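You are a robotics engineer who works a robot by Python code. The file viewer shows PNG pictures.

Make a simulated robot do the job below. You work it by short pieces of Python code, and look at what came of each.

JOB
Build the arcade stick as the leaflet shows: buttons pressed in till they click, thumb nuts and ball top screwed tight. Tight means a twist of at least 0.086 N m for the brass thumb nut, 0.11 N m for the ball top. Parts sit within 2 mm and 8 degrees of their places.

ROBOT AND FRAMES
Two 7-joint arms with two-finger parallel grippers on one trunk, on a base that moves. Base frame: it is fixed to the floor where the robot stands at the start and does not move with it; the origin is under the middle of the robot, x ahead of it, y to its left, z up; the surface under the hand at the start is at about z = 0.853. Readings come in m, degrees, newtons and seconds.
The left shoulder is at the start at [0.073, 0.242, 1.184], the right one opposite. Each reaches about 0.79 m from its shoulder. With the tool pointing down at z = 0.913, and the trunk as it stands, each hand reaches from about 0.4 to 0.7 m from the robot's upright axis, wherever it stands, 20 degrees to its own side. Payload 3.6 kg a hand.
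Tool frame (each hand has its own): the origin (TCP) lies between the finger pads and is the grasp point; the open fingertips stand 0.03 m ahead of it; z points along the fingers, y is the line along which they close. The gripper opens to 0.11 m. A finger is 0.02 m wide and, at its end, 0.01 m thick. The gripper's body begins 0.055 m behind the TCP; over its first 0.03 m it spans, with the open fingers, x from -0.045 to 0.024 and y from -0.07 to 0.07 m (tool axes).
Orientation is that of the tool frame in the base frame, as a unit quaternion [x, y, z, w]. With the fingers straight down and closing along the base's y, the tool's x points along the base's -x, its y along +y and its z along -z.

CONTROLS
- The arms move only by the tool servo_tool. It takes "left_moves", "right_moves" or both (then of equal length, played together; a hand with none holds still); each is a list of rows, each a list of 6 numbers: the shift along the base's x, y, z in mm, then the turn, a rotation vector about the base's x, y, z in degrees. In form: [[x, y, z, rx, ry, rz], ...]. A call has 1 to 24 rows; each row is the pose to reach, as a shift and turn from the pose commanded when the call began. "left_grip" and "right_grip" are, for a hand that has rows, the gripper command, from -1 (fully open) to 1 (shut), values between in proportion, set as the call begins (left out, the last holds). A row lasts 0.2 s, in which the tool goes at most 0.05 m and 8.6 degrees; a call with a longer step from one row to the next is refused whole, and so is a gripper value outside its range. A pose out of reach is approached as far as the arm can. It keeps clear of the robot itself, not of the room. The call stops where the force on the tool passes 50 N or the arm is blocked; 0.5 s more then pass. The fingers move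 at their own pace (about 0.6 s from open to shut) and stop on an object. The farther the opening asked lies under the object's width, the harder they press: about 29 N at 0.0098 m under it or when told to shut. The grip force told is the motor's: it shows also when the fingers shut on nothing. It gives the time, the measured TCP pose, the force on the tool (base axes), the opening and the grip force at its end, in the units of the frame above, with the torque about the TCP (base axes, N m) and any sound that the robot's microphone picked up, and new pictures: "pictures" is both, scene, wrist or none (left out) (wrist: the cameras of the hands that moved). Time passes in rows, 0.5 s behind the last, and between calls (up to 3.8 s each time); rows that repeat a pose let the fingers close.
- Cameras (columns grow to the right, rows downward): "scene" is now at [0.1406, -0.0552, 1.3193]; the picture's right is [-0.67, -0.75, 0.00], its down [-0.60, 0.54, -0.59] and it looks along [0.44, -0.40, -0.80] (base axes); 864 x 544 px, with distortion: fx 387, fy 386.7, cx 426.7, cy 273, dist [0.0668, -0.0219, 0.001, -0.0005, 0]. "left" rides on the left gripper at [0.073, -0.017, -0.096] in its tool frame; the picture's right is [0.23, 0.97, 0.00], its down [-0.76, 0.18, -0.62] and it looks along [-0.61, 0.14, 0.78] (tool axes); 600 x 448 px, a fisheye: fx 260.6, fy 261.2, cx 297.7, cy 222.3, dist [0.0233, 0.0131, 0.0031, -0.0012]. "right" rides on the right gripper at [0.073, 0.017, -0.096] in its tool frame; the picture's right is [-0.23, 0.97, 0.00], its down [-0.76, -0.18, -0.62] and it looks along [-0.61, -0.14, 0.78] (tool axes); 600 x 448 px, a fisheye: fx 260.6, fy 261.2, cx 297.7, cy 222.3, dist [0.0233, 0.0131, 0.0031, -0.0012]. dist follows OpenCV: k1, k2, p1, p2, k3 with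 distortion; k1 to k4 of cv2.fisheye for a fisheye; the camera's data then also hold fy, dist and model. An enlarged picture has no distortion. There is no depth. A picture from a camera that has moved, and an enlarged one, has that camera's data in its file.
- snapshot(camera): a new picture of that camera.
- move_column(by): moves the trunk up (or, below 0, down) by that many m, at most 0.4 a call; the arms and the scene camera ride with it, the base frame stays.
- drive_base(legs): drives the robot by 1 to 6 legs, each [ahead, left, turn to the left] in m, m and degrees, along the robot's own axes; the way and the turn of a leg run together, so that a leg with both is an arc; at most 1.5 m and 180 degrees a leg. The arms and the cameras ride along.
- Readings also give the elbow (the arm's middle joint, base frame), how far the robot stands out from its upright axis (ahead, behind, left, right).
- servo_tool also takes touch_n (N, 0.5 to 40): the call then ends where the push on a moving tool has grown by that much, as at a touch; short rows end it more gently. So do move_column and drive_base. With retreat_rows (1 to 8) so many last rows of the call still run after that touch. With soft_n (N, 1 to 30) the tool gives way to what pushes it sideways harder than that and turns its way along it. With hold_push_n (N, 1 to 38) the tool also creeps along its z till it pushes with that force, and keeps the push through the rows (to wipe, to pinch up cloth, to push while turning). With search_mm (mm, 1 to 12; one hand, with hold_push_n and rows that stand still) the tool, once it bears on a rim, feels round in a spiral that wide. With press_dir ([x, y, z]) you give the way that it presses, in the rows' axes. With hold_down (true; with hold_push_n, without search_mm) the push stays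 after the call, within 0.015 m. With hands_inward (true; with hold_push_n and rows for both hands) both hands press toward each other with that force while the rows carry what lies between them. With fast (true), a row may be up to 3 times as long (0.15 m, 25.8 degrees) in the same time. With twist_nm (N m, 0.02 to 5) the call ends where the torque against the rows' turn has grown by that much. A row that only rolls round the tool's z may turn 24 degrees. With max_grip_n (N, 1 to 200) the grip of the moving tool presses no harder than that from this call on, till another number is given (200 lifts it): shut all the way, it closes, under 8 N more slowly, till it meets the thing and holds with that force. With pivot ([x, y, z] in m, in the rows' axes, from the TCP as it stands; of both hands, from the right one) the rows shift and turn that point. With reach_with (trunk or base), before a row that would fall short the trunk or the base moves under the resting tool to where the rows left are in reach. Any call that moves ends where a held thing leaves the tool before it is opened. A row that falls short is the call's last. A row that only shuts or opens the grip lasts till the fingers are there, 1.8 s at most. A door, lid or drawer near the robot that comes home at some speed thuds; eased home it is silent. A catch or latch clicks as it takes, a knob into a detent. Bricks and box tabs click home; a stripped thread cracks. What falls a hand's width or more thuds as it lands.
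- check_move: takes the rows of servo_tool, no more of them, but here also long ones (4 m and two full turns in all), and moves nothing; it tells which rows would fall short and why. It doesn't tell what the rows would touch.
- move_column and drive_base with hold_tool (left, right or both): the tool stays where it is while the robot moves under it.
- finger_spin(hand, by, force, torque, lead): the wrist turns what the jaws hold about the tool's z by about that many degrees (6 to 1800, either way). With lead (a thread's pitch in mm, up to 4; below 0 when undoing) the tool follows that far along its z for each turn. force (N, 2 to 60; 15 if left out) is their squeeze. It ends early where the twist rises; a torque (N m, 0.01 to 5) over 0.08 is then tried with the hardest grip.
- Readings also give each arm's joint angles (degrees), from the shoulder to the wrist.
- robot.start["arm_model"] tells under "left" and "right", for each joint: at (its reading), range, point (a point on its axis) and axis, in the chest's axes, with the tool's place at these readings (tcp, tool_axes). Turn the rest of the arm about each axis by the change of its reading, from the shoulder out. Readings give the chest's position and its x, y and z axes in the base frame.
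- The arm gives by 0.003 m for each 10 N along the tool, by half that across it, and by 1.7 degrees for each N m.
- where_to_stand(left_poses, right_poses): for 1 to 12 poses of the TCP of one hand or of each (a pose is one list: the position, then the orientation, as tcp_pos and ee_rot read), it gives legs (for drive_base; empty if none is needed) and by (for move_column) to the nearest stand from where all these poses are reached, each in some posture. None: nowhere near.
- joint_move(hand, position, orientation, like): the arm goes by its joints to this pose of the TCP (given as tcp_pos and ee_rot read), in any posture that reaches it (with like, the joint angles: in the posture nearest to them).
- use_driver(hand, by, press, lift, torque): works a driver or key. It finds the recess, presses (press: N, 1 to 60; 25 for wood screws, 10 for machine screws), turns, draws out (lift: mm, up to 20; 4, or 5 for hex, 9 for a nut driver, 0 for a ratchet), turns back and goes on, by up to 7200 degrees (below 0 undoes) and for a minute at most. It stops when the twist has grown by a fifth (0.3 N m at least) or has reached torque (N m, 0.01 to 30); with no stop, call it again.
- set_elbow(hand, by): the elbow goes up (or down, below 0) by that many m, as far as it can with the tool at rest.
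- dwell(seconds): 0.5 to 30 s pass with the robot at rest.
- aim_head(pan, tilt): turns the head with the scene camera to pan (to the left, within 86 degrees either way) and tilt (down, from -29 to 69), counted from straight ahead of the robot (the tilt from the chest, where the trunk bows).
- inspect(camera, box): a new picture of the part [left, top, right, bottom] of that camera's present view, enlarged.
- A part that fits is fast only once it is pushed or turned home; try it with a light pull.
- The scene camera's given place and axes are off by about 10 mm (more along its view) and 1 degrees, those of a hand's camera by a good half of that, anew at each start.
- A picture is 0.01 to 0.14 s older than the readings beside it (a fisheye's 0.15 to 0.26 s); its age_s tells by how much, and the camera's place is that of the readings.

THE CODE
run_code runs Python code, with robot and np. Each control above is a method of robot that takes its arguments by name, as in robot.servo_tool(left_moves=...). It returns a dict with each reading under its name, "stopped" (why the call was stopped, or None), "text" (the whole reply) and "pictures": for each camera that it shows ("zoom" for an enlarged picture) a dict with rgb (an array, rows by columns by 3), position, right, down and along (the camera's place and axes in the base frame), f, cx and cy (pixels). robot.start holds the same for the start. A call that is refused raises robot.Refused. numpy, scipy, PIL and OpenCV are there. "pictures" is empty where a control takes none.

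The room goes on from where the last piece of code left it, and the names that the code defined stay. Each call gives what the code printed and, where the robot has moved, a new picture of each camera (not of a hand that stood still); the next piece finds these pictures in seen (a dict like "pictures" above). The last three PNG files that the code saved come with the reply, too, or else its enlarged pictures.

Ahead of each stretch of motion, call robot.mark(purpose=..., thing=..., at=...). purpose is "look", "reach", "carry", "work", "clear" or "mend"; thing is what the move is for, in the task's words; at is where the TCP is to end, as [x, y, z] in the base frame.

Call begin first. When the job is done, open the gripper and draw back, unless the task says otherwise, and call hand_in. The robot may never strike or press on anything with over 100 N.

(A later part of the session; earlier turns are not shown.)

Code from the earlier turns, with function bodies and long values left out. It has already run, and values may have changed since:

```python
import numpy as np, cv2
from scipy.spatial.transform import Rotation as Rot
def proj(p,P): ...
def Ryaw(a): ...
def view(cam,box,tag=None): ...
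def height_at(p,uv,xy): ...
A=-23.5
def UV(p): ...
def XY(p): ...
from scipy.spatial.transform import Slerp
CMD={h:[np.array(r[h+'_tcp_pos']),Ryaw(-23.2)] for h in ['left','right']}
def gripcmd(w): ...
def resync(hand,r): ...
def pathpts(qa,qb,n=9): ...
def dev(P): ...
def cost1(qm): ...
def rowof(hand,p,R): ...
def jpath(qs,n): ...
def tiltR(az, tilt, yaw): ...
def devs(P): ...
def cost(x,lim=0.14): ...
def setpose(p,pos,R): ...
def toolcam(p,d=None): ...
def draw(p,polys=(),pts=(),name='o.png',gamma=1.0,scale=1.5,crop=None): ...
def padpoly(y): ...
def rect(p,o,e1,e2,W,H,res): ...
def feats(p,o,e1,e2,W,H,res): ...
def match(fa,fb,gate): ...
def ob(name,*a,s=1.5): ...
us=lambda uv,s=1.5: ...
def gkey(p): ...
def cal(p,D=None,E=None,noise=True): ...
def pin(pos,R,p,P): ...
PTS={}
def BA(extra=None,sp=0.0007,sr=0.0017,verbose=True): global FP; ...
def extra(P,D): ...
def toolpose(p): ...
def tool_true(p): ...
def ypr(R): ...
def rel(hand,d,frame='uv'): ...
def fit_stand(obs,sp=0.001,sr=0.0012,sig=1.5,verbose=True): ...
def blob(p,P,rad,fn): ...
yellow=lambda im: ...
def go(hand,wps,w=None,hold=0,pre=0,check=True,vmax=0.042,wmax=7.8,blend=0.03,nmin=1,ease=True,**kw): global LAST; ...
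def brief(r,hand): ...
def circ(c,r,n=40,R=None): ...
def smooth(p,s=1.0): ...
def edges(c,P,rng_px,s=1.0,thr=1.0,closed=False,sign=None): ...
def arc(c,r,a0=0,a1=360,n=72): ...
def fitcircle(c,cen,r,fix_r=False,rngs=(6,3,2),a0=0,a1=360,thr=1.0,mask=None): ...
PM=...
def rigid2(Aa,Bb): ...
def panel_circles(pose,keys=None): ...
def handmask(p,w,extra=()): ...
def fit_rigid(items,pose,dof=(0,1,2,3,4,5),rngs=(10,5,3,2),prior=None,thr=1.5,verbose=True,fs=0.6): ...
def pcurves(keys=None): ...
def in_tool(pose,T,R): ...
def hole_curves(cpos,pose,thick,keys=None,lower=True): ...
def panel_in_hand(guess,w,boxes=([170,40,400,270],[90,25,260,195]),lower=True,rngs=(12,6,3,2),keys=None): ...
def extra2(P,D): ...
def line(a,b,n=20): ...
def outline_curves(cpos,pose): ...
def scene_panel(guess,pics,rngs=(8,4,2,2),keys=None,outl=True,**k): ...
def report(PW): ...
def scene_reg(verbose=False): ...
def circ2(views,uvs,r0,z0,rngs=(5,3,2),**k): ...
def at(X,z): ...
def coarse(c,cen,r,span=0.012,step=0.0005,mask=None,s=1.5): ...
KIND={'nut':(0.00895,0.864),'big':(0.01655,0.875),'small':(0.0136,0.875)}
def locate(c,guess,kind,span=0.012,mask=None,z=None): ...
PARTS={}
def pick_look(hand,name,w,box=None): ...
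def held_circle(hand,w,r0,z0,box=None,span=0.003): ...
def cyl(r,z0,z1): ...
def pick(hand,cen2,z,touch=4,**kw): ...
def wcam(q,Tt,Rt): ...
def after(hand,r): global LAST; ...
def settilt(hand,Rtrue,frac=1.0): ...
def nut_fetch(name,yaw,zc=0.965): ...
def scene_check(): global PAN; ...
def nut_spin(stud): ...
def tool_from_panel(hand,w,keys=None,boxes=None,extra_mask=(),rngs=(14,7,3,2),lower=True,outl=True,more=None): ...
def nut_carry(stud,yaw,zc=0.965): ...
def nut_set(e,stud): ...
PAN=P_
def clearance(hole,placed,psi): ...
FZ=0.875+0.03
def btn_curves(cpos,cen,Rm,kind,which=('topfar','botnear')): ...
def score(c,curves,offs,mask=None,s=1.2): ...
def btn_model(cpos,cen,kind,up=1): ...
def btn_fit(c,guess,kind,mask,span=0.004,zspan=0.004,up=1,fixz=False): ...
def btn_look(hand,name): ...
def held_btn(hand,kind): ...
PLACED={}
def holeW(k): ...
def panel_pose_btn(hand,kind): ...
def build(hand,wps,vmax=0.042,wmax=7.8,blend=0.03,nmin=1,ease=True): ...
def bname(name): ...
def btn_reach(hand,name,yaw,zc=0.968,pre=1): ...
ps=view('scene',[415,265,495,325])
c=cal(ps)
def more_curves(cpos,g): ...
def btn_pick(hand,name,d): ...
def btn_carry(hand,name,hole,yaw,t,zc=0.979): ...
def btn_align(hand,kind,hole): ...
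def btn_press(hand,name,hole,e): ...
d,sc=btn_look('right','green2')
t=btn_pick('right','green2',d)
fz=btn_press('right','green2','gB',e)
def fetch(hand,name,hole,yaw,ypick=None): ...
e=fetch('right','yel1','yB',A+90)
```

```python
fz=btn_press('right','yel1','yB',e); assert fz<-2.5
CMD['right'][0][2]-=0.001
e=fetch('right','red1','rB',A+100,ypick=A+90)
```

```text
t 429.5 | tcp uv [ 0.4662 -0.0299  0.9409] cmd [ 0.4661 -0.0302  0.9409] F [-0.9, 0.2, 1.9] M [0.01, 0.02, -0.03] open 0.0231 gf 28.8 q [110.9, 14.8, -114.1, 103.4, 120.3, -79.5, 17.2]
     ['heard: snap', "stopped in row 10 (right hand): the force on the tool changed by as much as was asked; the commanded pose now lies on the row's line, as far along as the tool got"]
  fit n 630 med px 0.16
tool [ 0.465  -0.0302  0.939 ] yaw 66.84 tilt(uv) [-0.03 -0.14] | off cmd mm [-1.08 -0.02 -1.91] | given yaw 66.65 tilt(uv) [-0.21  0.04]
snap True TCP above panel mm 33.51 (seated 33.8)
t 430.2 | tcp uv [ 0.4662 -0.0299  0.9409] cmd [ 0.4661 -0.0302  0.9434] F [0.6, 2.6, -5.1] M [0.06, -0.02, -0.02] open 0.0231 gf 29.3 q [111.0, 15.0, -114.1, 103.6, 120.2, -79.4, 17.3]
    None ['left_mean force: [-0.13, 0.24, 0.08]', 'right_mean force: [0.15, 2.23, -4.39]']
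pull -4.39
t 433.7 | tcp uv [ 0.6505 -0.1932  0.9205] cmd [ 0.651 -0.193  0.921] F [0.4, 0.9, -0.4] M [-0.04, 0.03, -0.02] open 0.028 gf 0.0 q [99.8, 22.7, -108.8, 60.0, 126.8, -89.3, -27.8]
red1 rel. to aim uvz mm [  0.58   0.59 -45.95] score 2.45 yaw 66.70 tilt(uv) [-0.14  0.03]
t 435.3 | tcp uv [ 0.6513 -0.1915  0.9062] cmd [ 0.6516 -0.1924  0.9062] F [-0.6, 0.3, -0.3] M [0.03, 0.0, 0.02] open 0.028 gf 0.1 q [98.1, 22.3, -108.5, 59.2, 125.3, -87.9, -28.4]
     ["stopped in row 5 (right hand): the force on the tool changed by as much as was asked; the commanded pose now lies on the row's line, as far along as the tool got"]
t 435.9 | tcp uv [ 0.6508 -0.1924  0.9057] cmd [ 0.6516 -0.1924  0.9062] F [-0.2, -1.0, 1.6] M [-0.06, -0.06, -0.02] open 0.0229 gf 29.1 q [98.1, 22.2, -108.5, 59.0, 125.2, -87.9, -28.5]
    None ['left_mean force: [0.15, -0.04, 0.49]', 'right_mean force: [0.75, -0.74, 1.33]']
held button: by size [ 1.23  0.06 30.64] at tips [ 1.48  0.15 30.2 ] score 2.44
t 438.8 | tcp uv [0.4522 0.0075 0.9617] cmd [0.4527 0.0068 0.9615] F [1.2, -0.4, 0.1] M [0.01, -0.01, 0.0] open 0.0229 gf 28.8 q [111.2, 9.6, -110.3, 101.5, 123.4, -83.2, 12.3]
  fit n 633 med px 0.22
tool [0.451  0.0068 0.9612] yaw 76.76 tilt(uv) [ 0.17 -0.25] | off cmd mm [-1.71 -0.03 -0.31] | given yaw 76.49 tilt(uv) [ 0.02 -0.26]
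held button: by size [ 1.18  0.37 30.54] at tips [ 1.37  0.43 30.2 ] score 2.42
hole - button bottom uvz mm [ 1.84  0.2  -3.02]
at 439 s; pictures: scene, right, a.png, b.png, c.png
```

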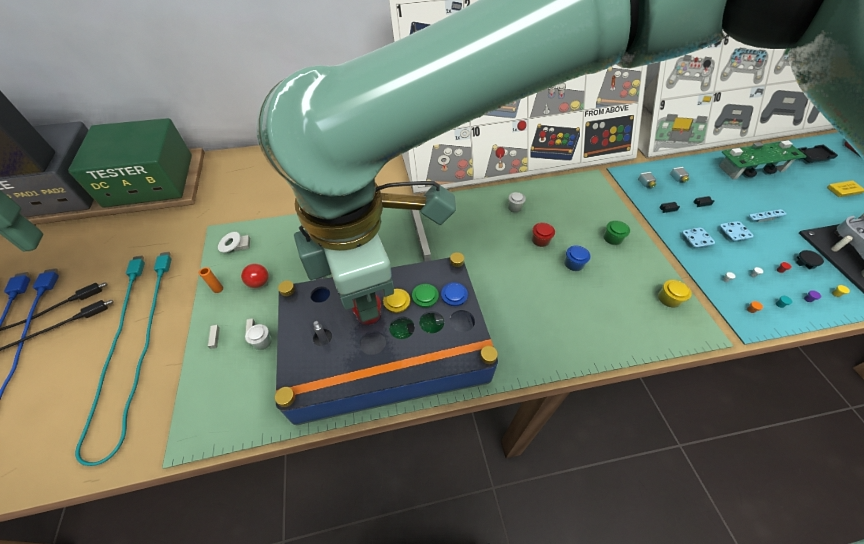

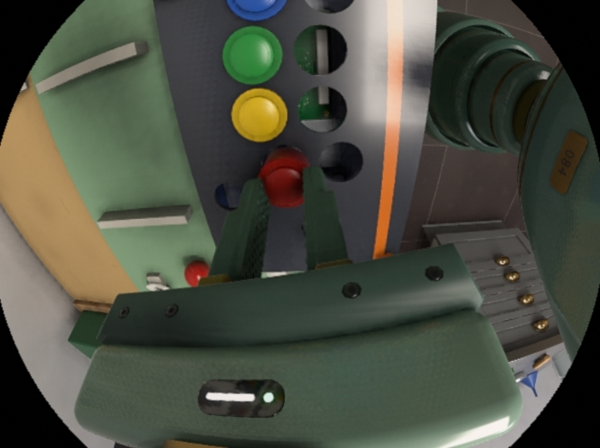

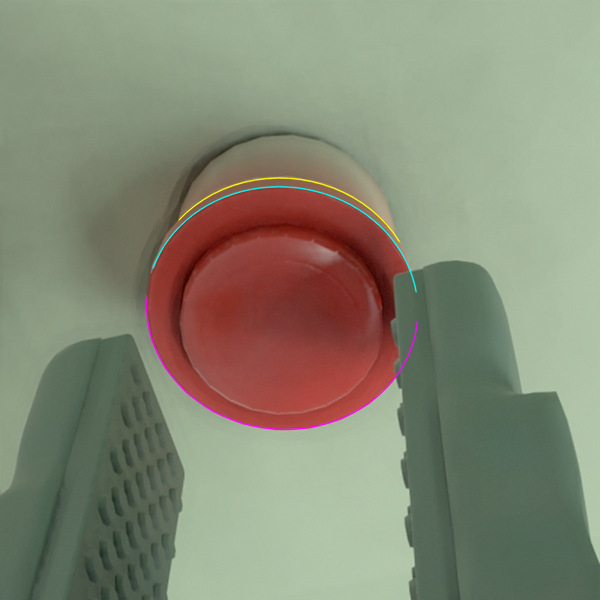

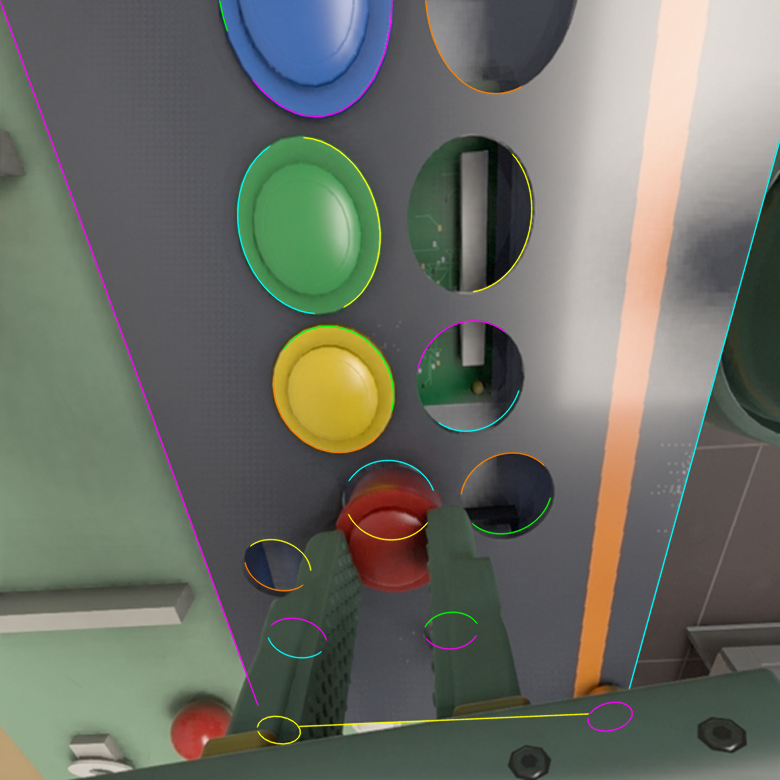

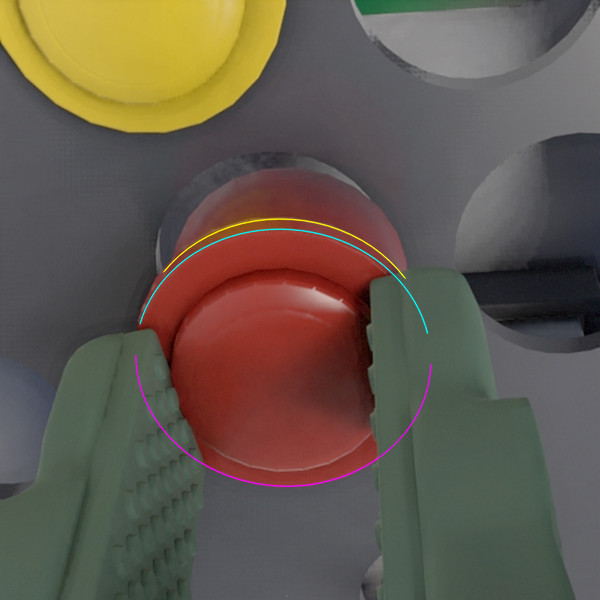

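```python
fz=btn_press('right','red1','rB',e*[0.9,0.9,1]); assert fz<-2.5
CMD['right'][0]+=XY([-0.001,0,-0.001])
e=fetch('right','blue2','bF',A+35,ypick=A+60)
```

```text
t 441.6 | tcp uv [0.452  0.0069 0.9405] cmd [0.4542 0.007  0.9405] F [-2.6, -0.7, 2.0] M [-0.03, 0.02, -0.05] open 0.0229 gf 29.4 q [108.4, 9.1, -111.4, 100.5, 120.1, -81.8, 12.0]
     ['heard: snap', "stopped in row 11 (right hand): the force on the tool changed by as much as was asked; the commanded pose now lies on the row's line, as far along as the tool got"]
  fit n 550 med px 0.22
tool [0.4527 0.0067 0.939 ] yaw 76.71 tilt(uv) [ 0.19 -0.29] | off cmd mm [-1.45 -0.27 -1.49] | given yaw 76.46 tilt(uv) [ 0.05 -0.22]
snap True TCP above panel mm 33.54 (seated 33.8)
t 442.3 | tcp uv [0.452  0.0069 0.9405] cmd [0.4542 0.007  0.943 ] F [-2.2, 0.2, -6.8] M [-0.01, 0.02, -0.03] open 0.0229 gf 28.9 q [108.5, 9.2, -111.4, 100.6, 120.1, -81.8, 12.1]
    None ['left_mean force: [-0.22, -0.12, 0.69]', 'right_mean force: [-2.17, 0.61, -6.31]']
pull -6.31
t 446.6 | tcp uv [ 0.5113 -0.303   0.9202] cmd [ 0.51   -0.3016  0.921 ] F [-0.5, -0.5, 0.0] M [0.0, 0.04, -0.01] open 0.029 gf 0.1 q [111.2, 54.4, -121.6, 104.0, 115.5, -80.3, 10.2]
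blue2 rel. to aim uvz mm [ -0.86  -0.4  -45.39] score 2.45 yaw 36.60 tilt(uv) [-0.1  -0.04]
t 448.1 | tcp uv [ 0.5102 -0.3015  0.9061] cmd [ 0.5091 -0.302   0.9061] F [0.0, 0.6, 1.3] M [0.01, -0.02, 0.0] open 0.029 gf 0.2 q [109.0, 54.0, -121.5, 103.4, 113.3, -78.5, 10.0]
     ["stopped in row 4 (right hand): the force on the tool changed by as much as was asked; the commanded pose now lies on the row's line, as far along as the tool got"]
t 448.7 | tcp uv [ 0.5104 -0.3017  0.9063] cmd [ 0.5091 -0.302   0.9061] F [0.2, -1.5, 1.6] M [-0.08, -0.07, 0.02] open 0.0233 gf 29.1 q [109.1, 54.2, -121.6, 103.7, 113.1, -78.5, 10.1]
    None ['left_mean force: [-0.29, -0.21, -0.17]', 'right_mean force: [0.24, -0.46, 1.97]']
held button: by size [-0.36 -0.07 30.87] at tips [ 0.02  0.06 30.2 ] score 2.42
t 451.5 | tcp uv [ 0.4206 -0.1037  0.9616] cmd [ 0.4212 -0.1027  0.9615] F [-0.3, -0.1, -0.2] M [-0.01, -0.02, -0.03] open 0.0233 gf 29.2 q [120.9, 26.8, -121.9, 121.8, 117.3, -72.8, 73.2]
  fit n 490 med px 0.42
tool [ 0.4212 -0.102   0.9602] yaw 11.60 tilt(uv) [0.13 0.05] | off cmd mm [ 0.07  0.63 -1.29] | given yaw 11.54 tilt(uv) [0.17 0.17]
held button: by size [-0.18  0.07 30.25] at tips [-0.15  0.08 30.2 ] score 2.4
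hole - button bottom uvz mm [-0.37 -0.71 -2.05]
at 451 s; pictures: scene, right, a.png, b.png, c.png
```

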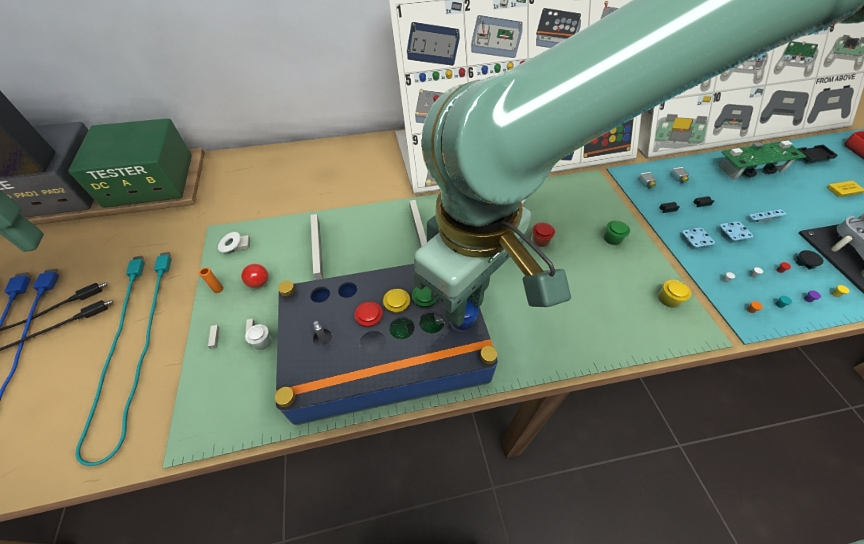

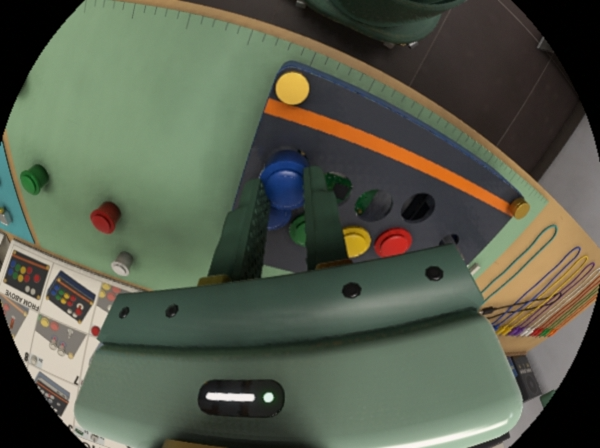

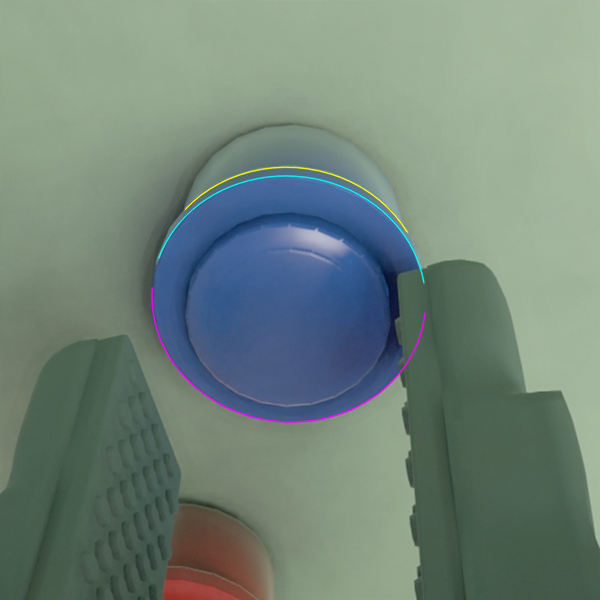

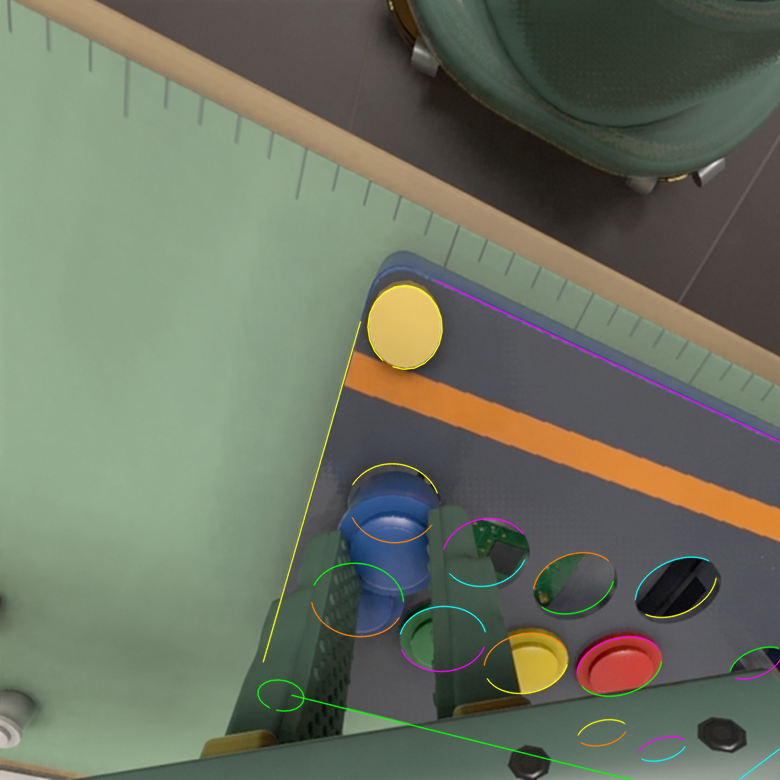

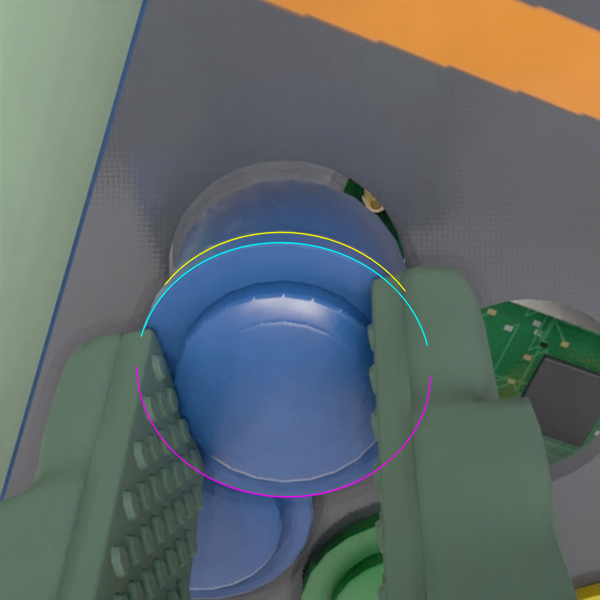

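```python
fz=btn_press('right','blue2','bF',e); assert fz<-2.5
CMD['right'][0]+=XY([0,0,-0.001])
e=fetch('right','green1','gF',A+46)
```

```text
t 454.1 | tcp uv [ 0.4208 -0.1031  0.9397] cmd [ 0.4208 -0.1033  0.9397] F [0.2, 2.8, 1.8] M [0.0, -0.01, -0.01] open 0.0233 gf 29.1 q [118.0, 26.2, -123.0, 121.2, 113.2, -71.2, 74.1]
     ['heard: snap', "stopped in row 10 (right hand): the force on the tool changed by as much as was asked; the commanded pose now lies on the row's line, as far along as the tool got"]
  fit n 333 med px 0.33
tool [ 0.4209 -0.1025  0.9382] yaw 11.60 tilt(uv) [0.34 0.14] | off cmd mm [ 0.03  0.83 -1.51] | given yaw 11.45 tilt(uv) [0.24 0.19]
snap True TCP above panel mm 32.71 (seated 33.8)
t 454.8 | tcp uv [ 0.4209 -0.103   0.9397] cmd [ 0.4208 -0.1033  0.9422] F [0.7, 3.4, -7.3] M [0.03, -0.02, -0.02] open 0.0233 gf 28.8 q [118.0, 26.2, -123.1, 121.3, 113.3, -71.2, 74.1]
    None ['left_mean force: [0.29, -0.47, -0.35]', 'right_mean force: [1.03, 3.59, -7.38]']
pull -7.38
t 458.6 | tcp uv [ 0.5455 -0.3833  0.9221] cmd [ 0.5453 -0.3818  0.921 ] F [-0.6, -0.5, -0.5] M [0.0, -0.01, 0.02] open 0.0281 gf 0.1 q [110.8, 57.4, -122.2, 89.8, 120.5, -81.1, 6.6]
green1 rel. to aim uvz mm [ -0.33   0.61 -46.78] score 2.38 yaw 22.53 tilt(uv) [-0.06 -0.02]
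t 460.3 | tcp uv [ 0.5474 -0.3808  0.9055] cmd [ 0.545  -0.3812  0.9055] F [-0.4, -0.6, 0.7] M [-0.04, 0.02, -0.02] open 0.0281 gf 0.1 q [108.4, 56.8, -121.9, 88.9, 118.8, -78.8, 6.0]
     ["stopped in row 5 (right hand): the force on the tool changed by as much as was asked; the commanded pose now lies on the row's line, as far along as the tool got"]
t 461.0 | tcp uv [ 0.5454 -0.383   0.9063] cmd [ 0.545  -0.3812  0.9055] F [0.4, -0.1, 1.3] M [0.01, -0.02, -0.02] open 0.023 gf 29.4 q [108.5, 57.0, -121.9, 89.2, 118.6, -78.8, 6.1]
    None ['left_mean force: [0.11, -0.14, 0.15]', 'right_mean force: [0.63, 0.11, 1.59]']
held button: by size [ 1.63  0.24 30.4 ] at tips [ 1.74  0.28 30.2 ] score 2.26
t 464.0 | tcp uv [ 0.4292 -0.0647  0.9617] cmd [ 0.4283 -0.0654  0.9615] F [-0.4, -0.4, 0.4] M [0.01, -0.02, -0.01] open 0.023 gf 29.0 q [118.4, 20.4, -118.6, 116.2, 119.5, -74.4, 64.1]
  fit n 602 med px 0.32
tool [ 0.4287 -0.0648  0.9617] yaw 22.64 tilt(uv) [-0.13 -0.19] | off cmd mm [0.4  0.64 0.17] | given yaw 22.54 tilt(uv) [ 0.02 -0.02]
held button: by size [ 1.66  0.2  30.09] at tips [ 1.59  0.18 30.2 ] score 2.33
hole - button bottom uvz mm [-0.37 -0.59 -3.51]
at 464 s; pictures: scene, right, a.png, b.png, c.png
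```

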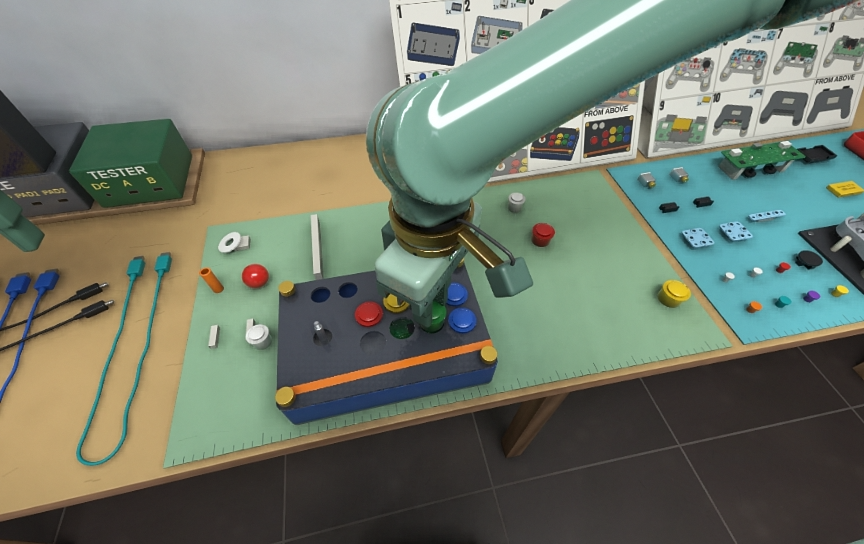

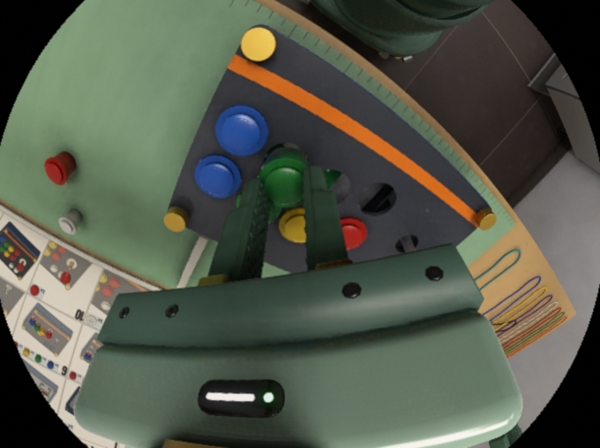

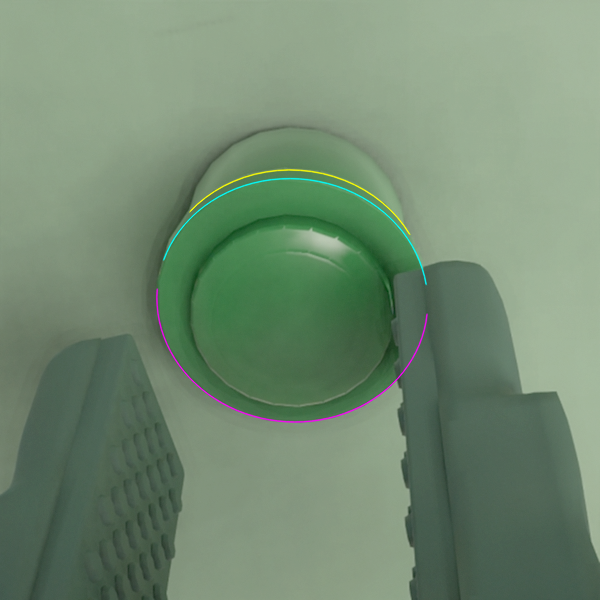

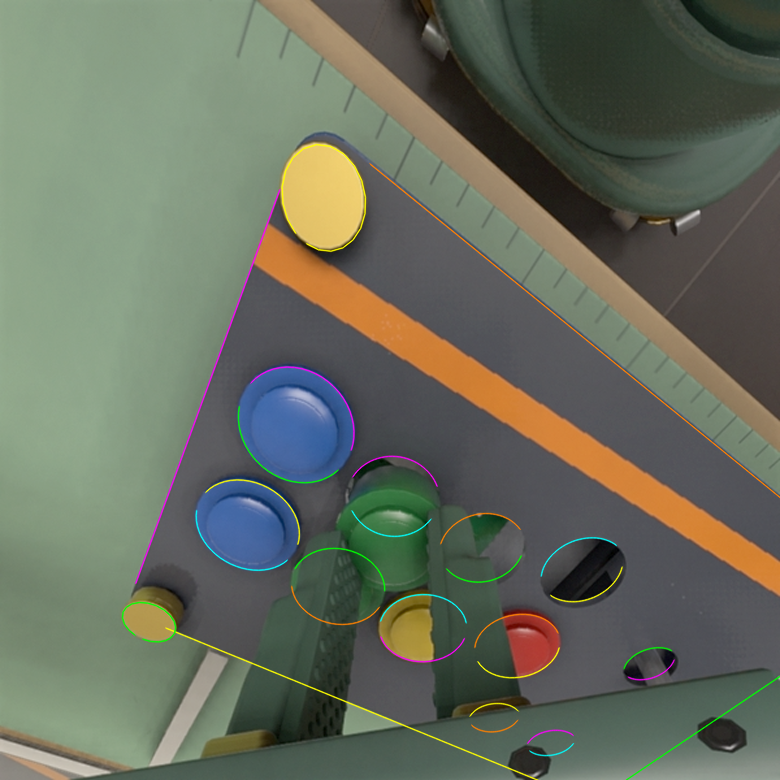

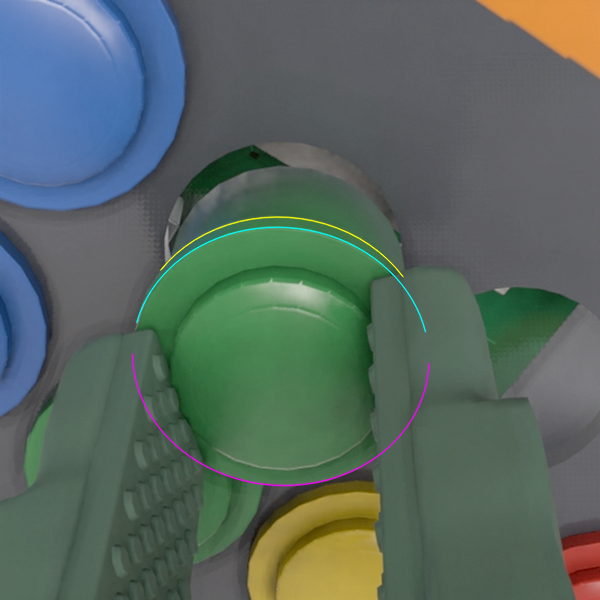

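```python
def btn_press(hand,name,hole,e,yaw=None):
    kind=PARTS[name][1]; p0=CMD[hand][0]; z_home=p0[2]+e[2]-0.0192
    assert np.hypot(*e[:2])<0.003 and -0.006<e[2]<-0.001
    robot.mark(purpose='work',thing=bname(name),at=at(holeW(hole),z_home).tolist())
    tp=p0+[e[0]*0.9,e[1]*0.9,0]
    r=go(hand,[(tp+[0,0,-0.001],yaw),(at(tp,z_home-0.008),None)],vmax=0.003,blend=0.0005,touch_n=15,ease=False)
    snapd='snap' in r['text'] or 'click' in r['text']
    Tt,Rt,pt,qs=panel_pose_btn(hand,kind); hgt=(Tt[2]-PAN[0][2])*1000; print('snap',snapd,'TCP above panel mm',round(hgt,2),'(seated 33.5)')
    assert snapd and hgt<34.8,'not home'
    r=go(hand,[(CMD[hand][0]+[0,0,0.0025],None)],hold=2)
    fz=r[hand+'_mean force'][2]; print('pull',fz)
    PLACED[hole]=(kind,np.zeros(3))
    return fz
fz=btn_press('right','green1','gF',e,yaw=A+41); assert fz<-2.5
CMD['right'][0]+=XY([0,0,-0.001])
e=fetch('right','yel2','yF',A+47.5)
```

```text
t 466.8 | tcp uv [ 0.4286 -0.0659  0.9405] cmd [ 0.428  -0.0659  0.9405] F [-1.1, -0.8, 1.4] M [0.01, 0.08, -0.03] open 0.023 gf 29.3 q [116.3, 19.4, -120.6, 115.4, 116.1, -72.0, 69.1]
     ['heard: snap', "stopped in row 11 (right hand): the force on the tool changed by as much as was asked; the commanded pose now lies on the row's line, as far along as the tool got"]
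  fit n 484 med px 0.28
tool [ 0.4284 -0.0656  0.9392] yaw 17.79 tilt(uv) [-0.2  -0.28] | off cmd mm [ 0.46  0.29 -1.32] | given yaw 17.56 tilt(uv) [-0.13 -0.17]
snap True TCP above panel mm 33.7 (seated 33.5)
t 467.5 | tcp uv [ 0.4286 -0.0661  0.9405] cmd [ 0.428  -0.0659  0.943 ] F [1.3, 3.0, -4.2] M [0.01, -0.02, -0.02] open 0.023 gf 29.2 q [116.3, 19.5, -120.6, 115.6, 115.9, -71.9, 69.2]
    None ['left_mean force: [0.06, -0.08, 0.6]', 'right_mean force: [0.57, 3.24, -4.26]']
pull -4.26
t 471.5 | tcp uv [ 0.4261 -0.4007  0.9217] cmd [ 0.4256 -0.4004  0.921 ] F [0.1, -0.3, 1.0] M [0.01, -0.01, 0.02] open 0.0291 gf 0.1 q [113.2, 80.0, -121.5, 116.6, 110.6, -88.0, 15.3]
yel2 rel. to aim uvz mm [ -0.71  -0.09 -46.21] score 2.44 yaw 23.90 tilt(uv) [-0.25 -0.02]
t 473.2 | tcp uv [ 0.4244 -0.3995  0.9059] cmd [ 0.4249 -0.4005  0.9059] F [-0.7, 0.5, 2.1] M [-0.02, 0.02, 0.01] open 0.0291 gf 0.5 q [110.7, 79.4, -121.9, 115.9, 108.0, -84.9, 14.5]
     ["stopped in row 5 (right hand): the force on the tool changed by as much as was asked; the commanded pose now lies on the row's line, as far along as the tool got"]
t 473.8 | tcp uv [ 0.4253 -0.3999  0.9066] cmd [ 0.4249 -0.4005  0.9059] F [0.1, -1.2, 3.3] M [-0.01, 0.0, -0.03] open 0.0229 gf 29.7 q [110.8, 79.5, -121.8, 116.1, 108.0, -85.1, 14.7]
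    None ['left_mean force: [-0.01, 0.1, -0.04]', 'right_mean force: [0.25, -0.93, 2.56]']
held button: by size [ 0.3  0.4 29.7] at tips [ 0.01  0.31 30.2 ] score 2.42
t 477.0 | tcp uv [ 0.4272 -0.0303  0.962 ] cmd [ 0.427  -0.0306  0.9615] F [-0.7, -0.1, -0.4] M [0.01, 0.02, 0.0] open 0.0229 gf 28.9 q [112.4, 16.4, -111.4, 111.9, 120.3, -81.9, 68.0]
  fit n 683 med px 0.30
tool [ 0.428  -0.0305  0.9613] yaw 24.13 tilt(uv) [-0.3  -0.15] | off cmd mm [ 1.01  0.1  -0.21] | given yaw 23.98 tilt(uv) [-0.16 -0.04]
held button: by size [ 0.34  0.38 29.51] at tips [-0.06  0.25 30.2 ] score 2.44
hole - button bottom uvz mm [-0.71 -0.08 -3.12]
at 477 s; pictures: scene, right, a.png, b.png, c.png
```

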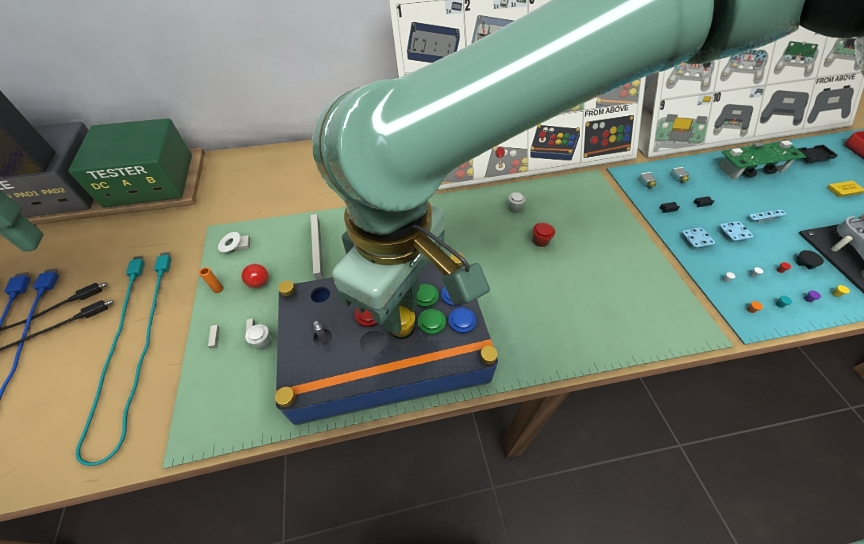

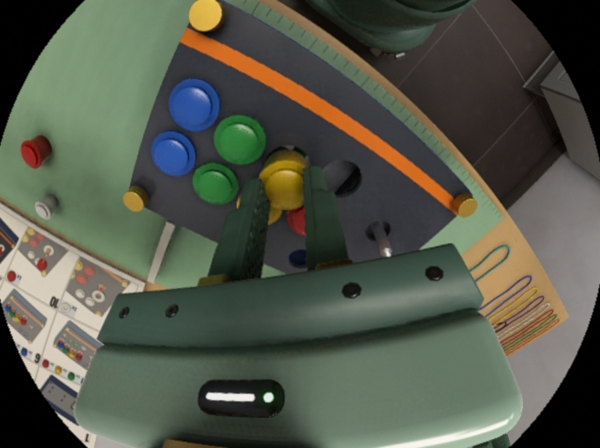

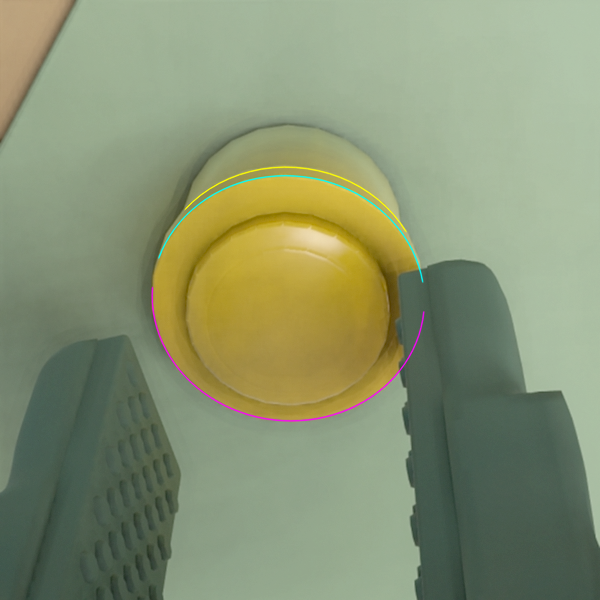

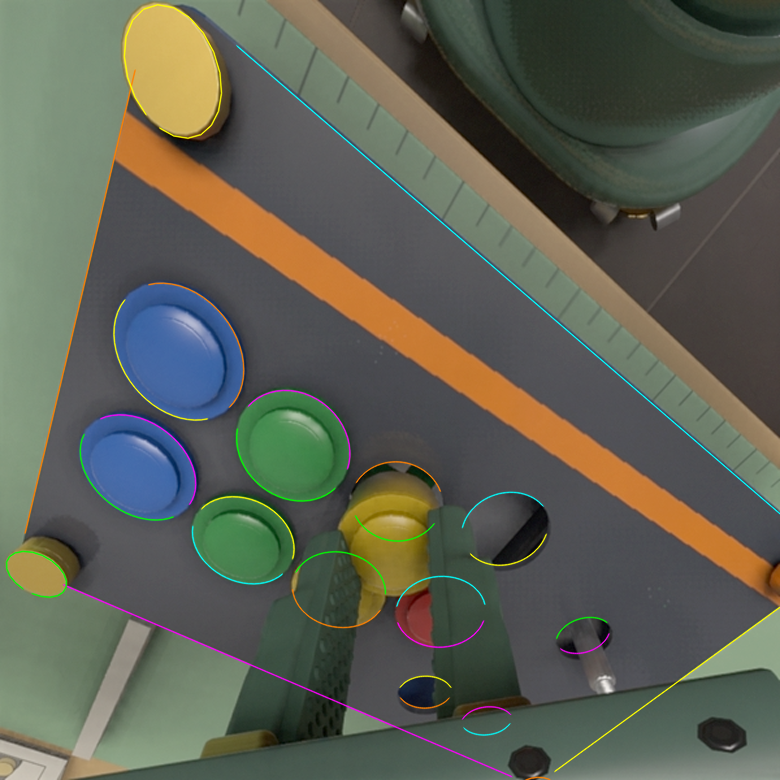

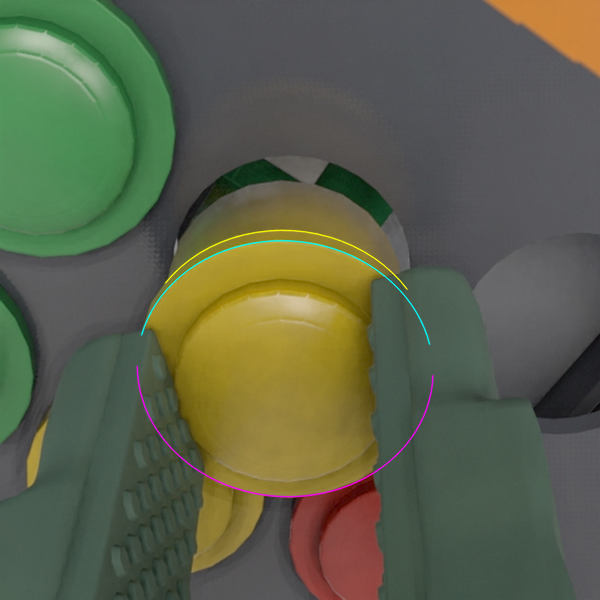

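```python
fz=btn_press('right','yel2','yF',e); assert fz<-2.5
CMD['right'][0]+=XY([0.0005,0,-0.001])
e=fetch('right','red2','rF',A+143,ypick=A+97)
```

```text
t 479.8 | tcp uv [ 0.4285 -0.0306  0.9405] cmd [ 0.4264 -0.0307  0.9405] F [1.2, -2.2, 1.2] M [-0.09, -0.01, -0.01] open 0.0229 gf 29.0 q [109.9, 15.9, -112.8, 111.4, 116.6, -80.4, 68.5]
     ['heard: snap', "stopped in row 11 (right hand): the force on the tool changed by as much as was asked; the commanded pose now lies on the row's line, as far along as the tool got"]
  fit n 596 med px 0.30
tool [ 0.427  -0.0307  0.939 ] yaw 24.05 tilt(uv) [-0.19 -0.29] | off cmd mm [ 0.64  0.01 -1.52] | given yaw 23.78 tilt(uv) [ 0.06 -0.08]
snap True TCP above panel mm 33.51 (seated 33.5)
t 480.5 | tcp uv [ 0.4285 -0.0306  0.9405] cmd [ 0.4264 -0.0307  0.943 ] F [2.1, -0.5, -8.9] M [-0.03, -0.04, -0.04] open 0.0229 gf 29.1 q [110.0, 15.9, -112.8, 111.6, 116.6, -80.4, 68.6]
    None ['left_mean force: [0.34, -0.2, -0.06]', 'right_mean force: [0.79, -0.53, -6.79]']
pull -6.79
t 484.7 | tcp uv [ 0.5648 -0.2714  0.9204] cmd [ 0.5646 -0.2714  0.921 ] F [1.1, 0.4, 0.4] M [-0.02, -0.02, 0.01] open 0.0283 gf 0.0 q [96.5, 46.8, -101.1, 90.5, 116.4, -92.7, -24.9]
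red2 rel. to aim uvz mm [  0.18  -0.56 -46.33] score 2.45 yaw 73.41 tilt(uv) [-0.07  0.02]
t 486.4 | tcp uv [ 0.564  -0.2715  0.9071] cmd [ 0.5648 -0.272   0.9071] F [-0.4, 0.9, 0.5] M [0.01, 0.0, 0.0] open 0.0283 gf 0.1 q [94.7, 46.5, -101.0, 90.0, 114.4, -91.0, -25.6]
     ["stopped in row 5 (right hand): the force on the tool changed by as much as was asked; the commanded pose now lies on the row's line, as far along as the tool got"]
t 486.9 | tcp uv [ 0.5646 -0.2716  0.9071] cmd [ 0.5648 -0.272   0.9071] F [0.0, -0.5, 1.6] M [-0.01, 0.04, 0.01] open 0.0229 gf 29.3 q [94.7, 46.4, -101.0, 89.8, 114.5, -91.1, -25.7]
    None ['left_mean force: [-0.27, 0.05, 0.07]', 'right_mean force: [-0.31, -0.11, 1.37]']
held button: by size [ 0.34  0.18 30.  ] at tips [ 0.23  0.15 30.2 ] score 2.44
t 489.9 | tcp uv [0.4144 0.005  0.9596] cmd [0.4148 0.0055 0.9615] F [0.0, 0.0, 1.2] M [0.01, 0.0, 0.0] open 0.0229 gf 29.1 q [100.0, 13.0, -98.4, 109.4, 119.1, -98.4, -16.1]
  fit n 919 med px 0.32
tool [0.4136 0.0048 0.9604] yaw 119.66 tilt(uv) [ 0.07 -0.05] | off cmd mm [-1.16 -0.66 -1.07] | given yaw 119.34 tilt(uv) [-0.03 -0.13]
held button: by size [-0.33 -0.07 30.84] at tips [ 0.04  0.05 30.2 ] score 2.26
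hole - button bottom uvz mm [ 1.18  0.51 -2.25]
at 490 s; pictures: scene, right, a.png, b.png, c.png
```

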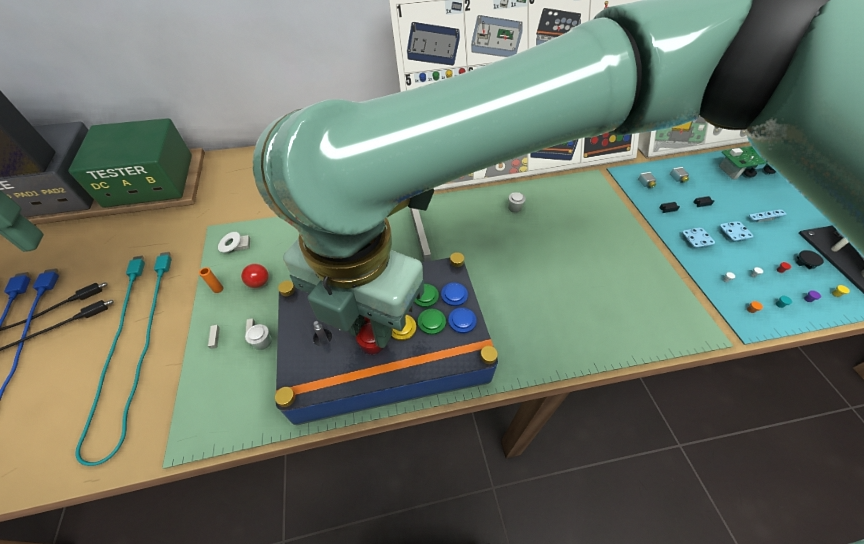

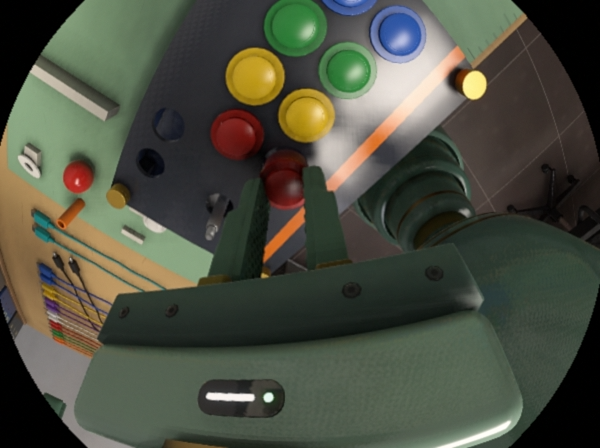

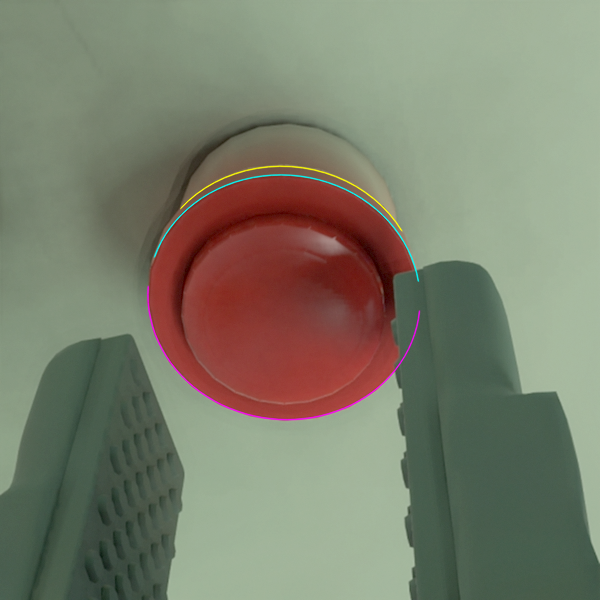

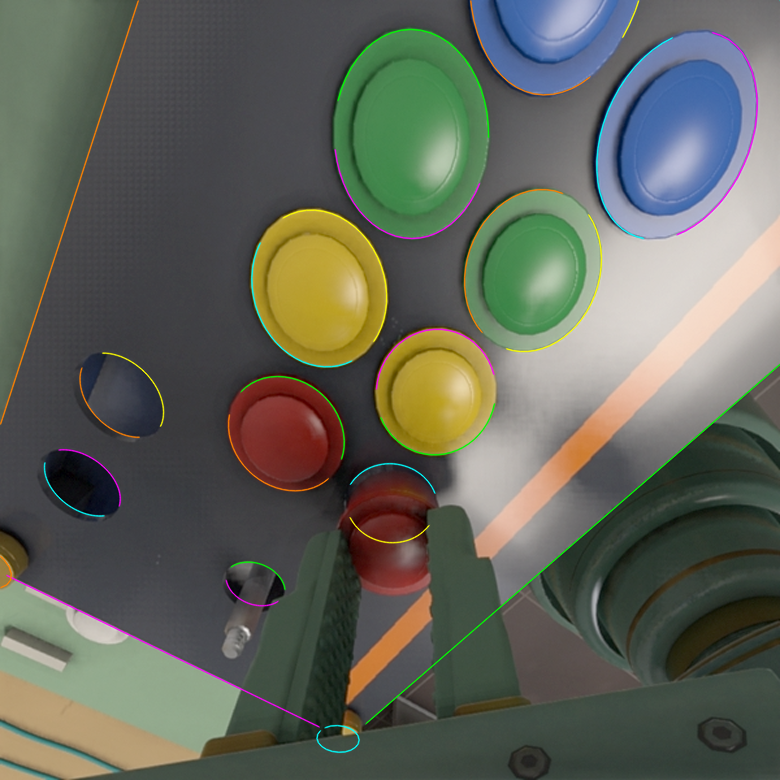

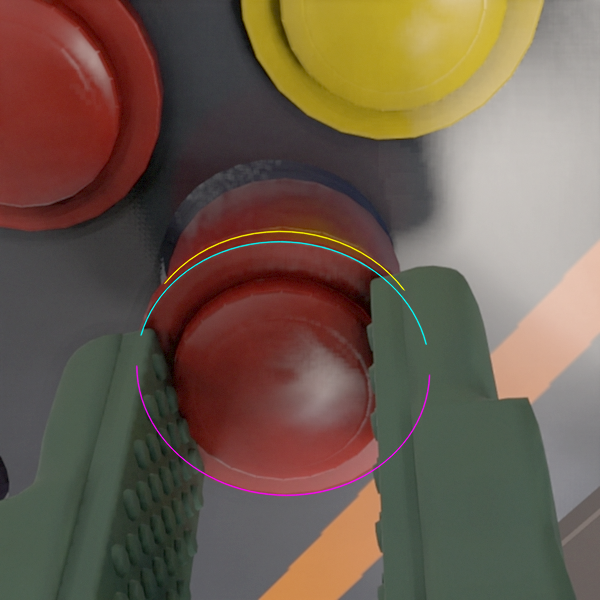

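```python
fz=btn_press('right','red2','rF',e); assert fz<-2.5
CMD['right'][0]+=XY([-0.0005,0,-0.001])
Tt,Rt,pt,qs=panel_pose_btn('right','big')
SH5=wcam(view('right',[175,180,255,260]),Tt,Rt); WA5=wcam(view('right',[0,130,62,192]),Tt,Rt); SL5=wcam(view('right',[35,185,100,250]),Tt,Rt)
robot.mark(purpose='clear',thing='red button',at=at(CMD['right'][0],0.952).tolist())
r=go('right',[(at(CMD['right'][0],0.952),None)],w=0.028,pre=1)
def btn_reach(hand,name,yaw,zc=0.968,pre=1):
    cen,kind=PARTS[name]; w=0.0285 if kind=='big' else 0.0224
    robot.mark(purpose='reach',thing=bname(name),at=at(cen,FZ).tolist())
    p0=CMD[hand][0]
    r=go(hand,[(at(p0,zc),None),(at(cen,zc),yaw),(at(cen,FZ+0.016),yaw)],w=w,blend=0.02,pre=pre)
    return btn_look(hand,name)
d,sc=btn_reach('right','white2',A+110,pre=0)
```

```text
t 492.5 | tcp uv [0.4138 0.0047 0.9406] cmd [0.4158 0.0059 0.9406] F [-2.6, -0.4, 1.7] M [0.05, 0.03, 0.01] open 0.0229 gf 29.2 q [97.5, 12.7, -99.6, 108.5, 115.8, -97.3, -16.8]
     ['heard: snap', "stopped in row 10 (right hand): the force on the tool changed by as much as was asked; the commanded pose now lies on the row's line, as far along as the tool got"]
  fit n 795 med px 0.35
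tool [0.4149 0.0053 0.939 ] yaw 119.65 tilt(uv) [ 0.1  -0.01] | off cmd mm [-0.95 -0.66 -1.59] | given yaw 119.40 tilt(uv) [-0.11 -0.14]
snap True TCP above panel mm 33.53 (seated 33.5)
t 493.2 | tcp uv [0.4138 0.0047 0.9406] cmd [0.4158 0.0059 0.9431] F [-2.2, 0.7, -7.9] M [0.06, -0.03, 0.0] open 0.0229 gf 28.2 q [97.5, 12.8, -99.5, 108.6, 115.8, -97.3, -16.8]
    None ['left_mean force: [-0.23, 0.42, 0.03]', 'right_mean force: [-1.65, 0.83, -7.22]']
pull -7.22
  fit n 798 med px 0.35
tool [0.4149 0.0052 0.939 ] yaw 119.65 tilt(uv) [ 0.08 -0.01] | off cmd mm [-0.46 -0.69 -3.08] | given yaw 119.39 tilt(uv) [-0.18 -0.1 ]
t 495.2 | tcp uv [0.4148 0.0064 0.9511] cmd [0.4153 0.0059 0.952 ] F [0.3, 0.5, -0.6] M [-0.03, -0.01, 0.02] open 0.0278 gf 0.0 q [99.1, 12.8, -99.0, 108.9, 117.6, -97.8, -16.5]
t 498.4 | tcp uv [ 0.6415 -0.2559  0.9204] cmd [ 0.6422 -0.2565  0.921 ] F [1.2, 0.1, -0.7] M [-0.02, -0.03, -0.02] open 0.0224 gf 0.0 q [91.9, 32.6, -93.2, 64.0, 118.0, -98.0, -48.1]
white2 rel. to aim uvz mm [ -0.25   0.14 -46.07] score 2.16 yaw 86.53 tilt(uv) [-0.09  0.07]
at 498 s; pictures: scene, right, b.png, a.png
```

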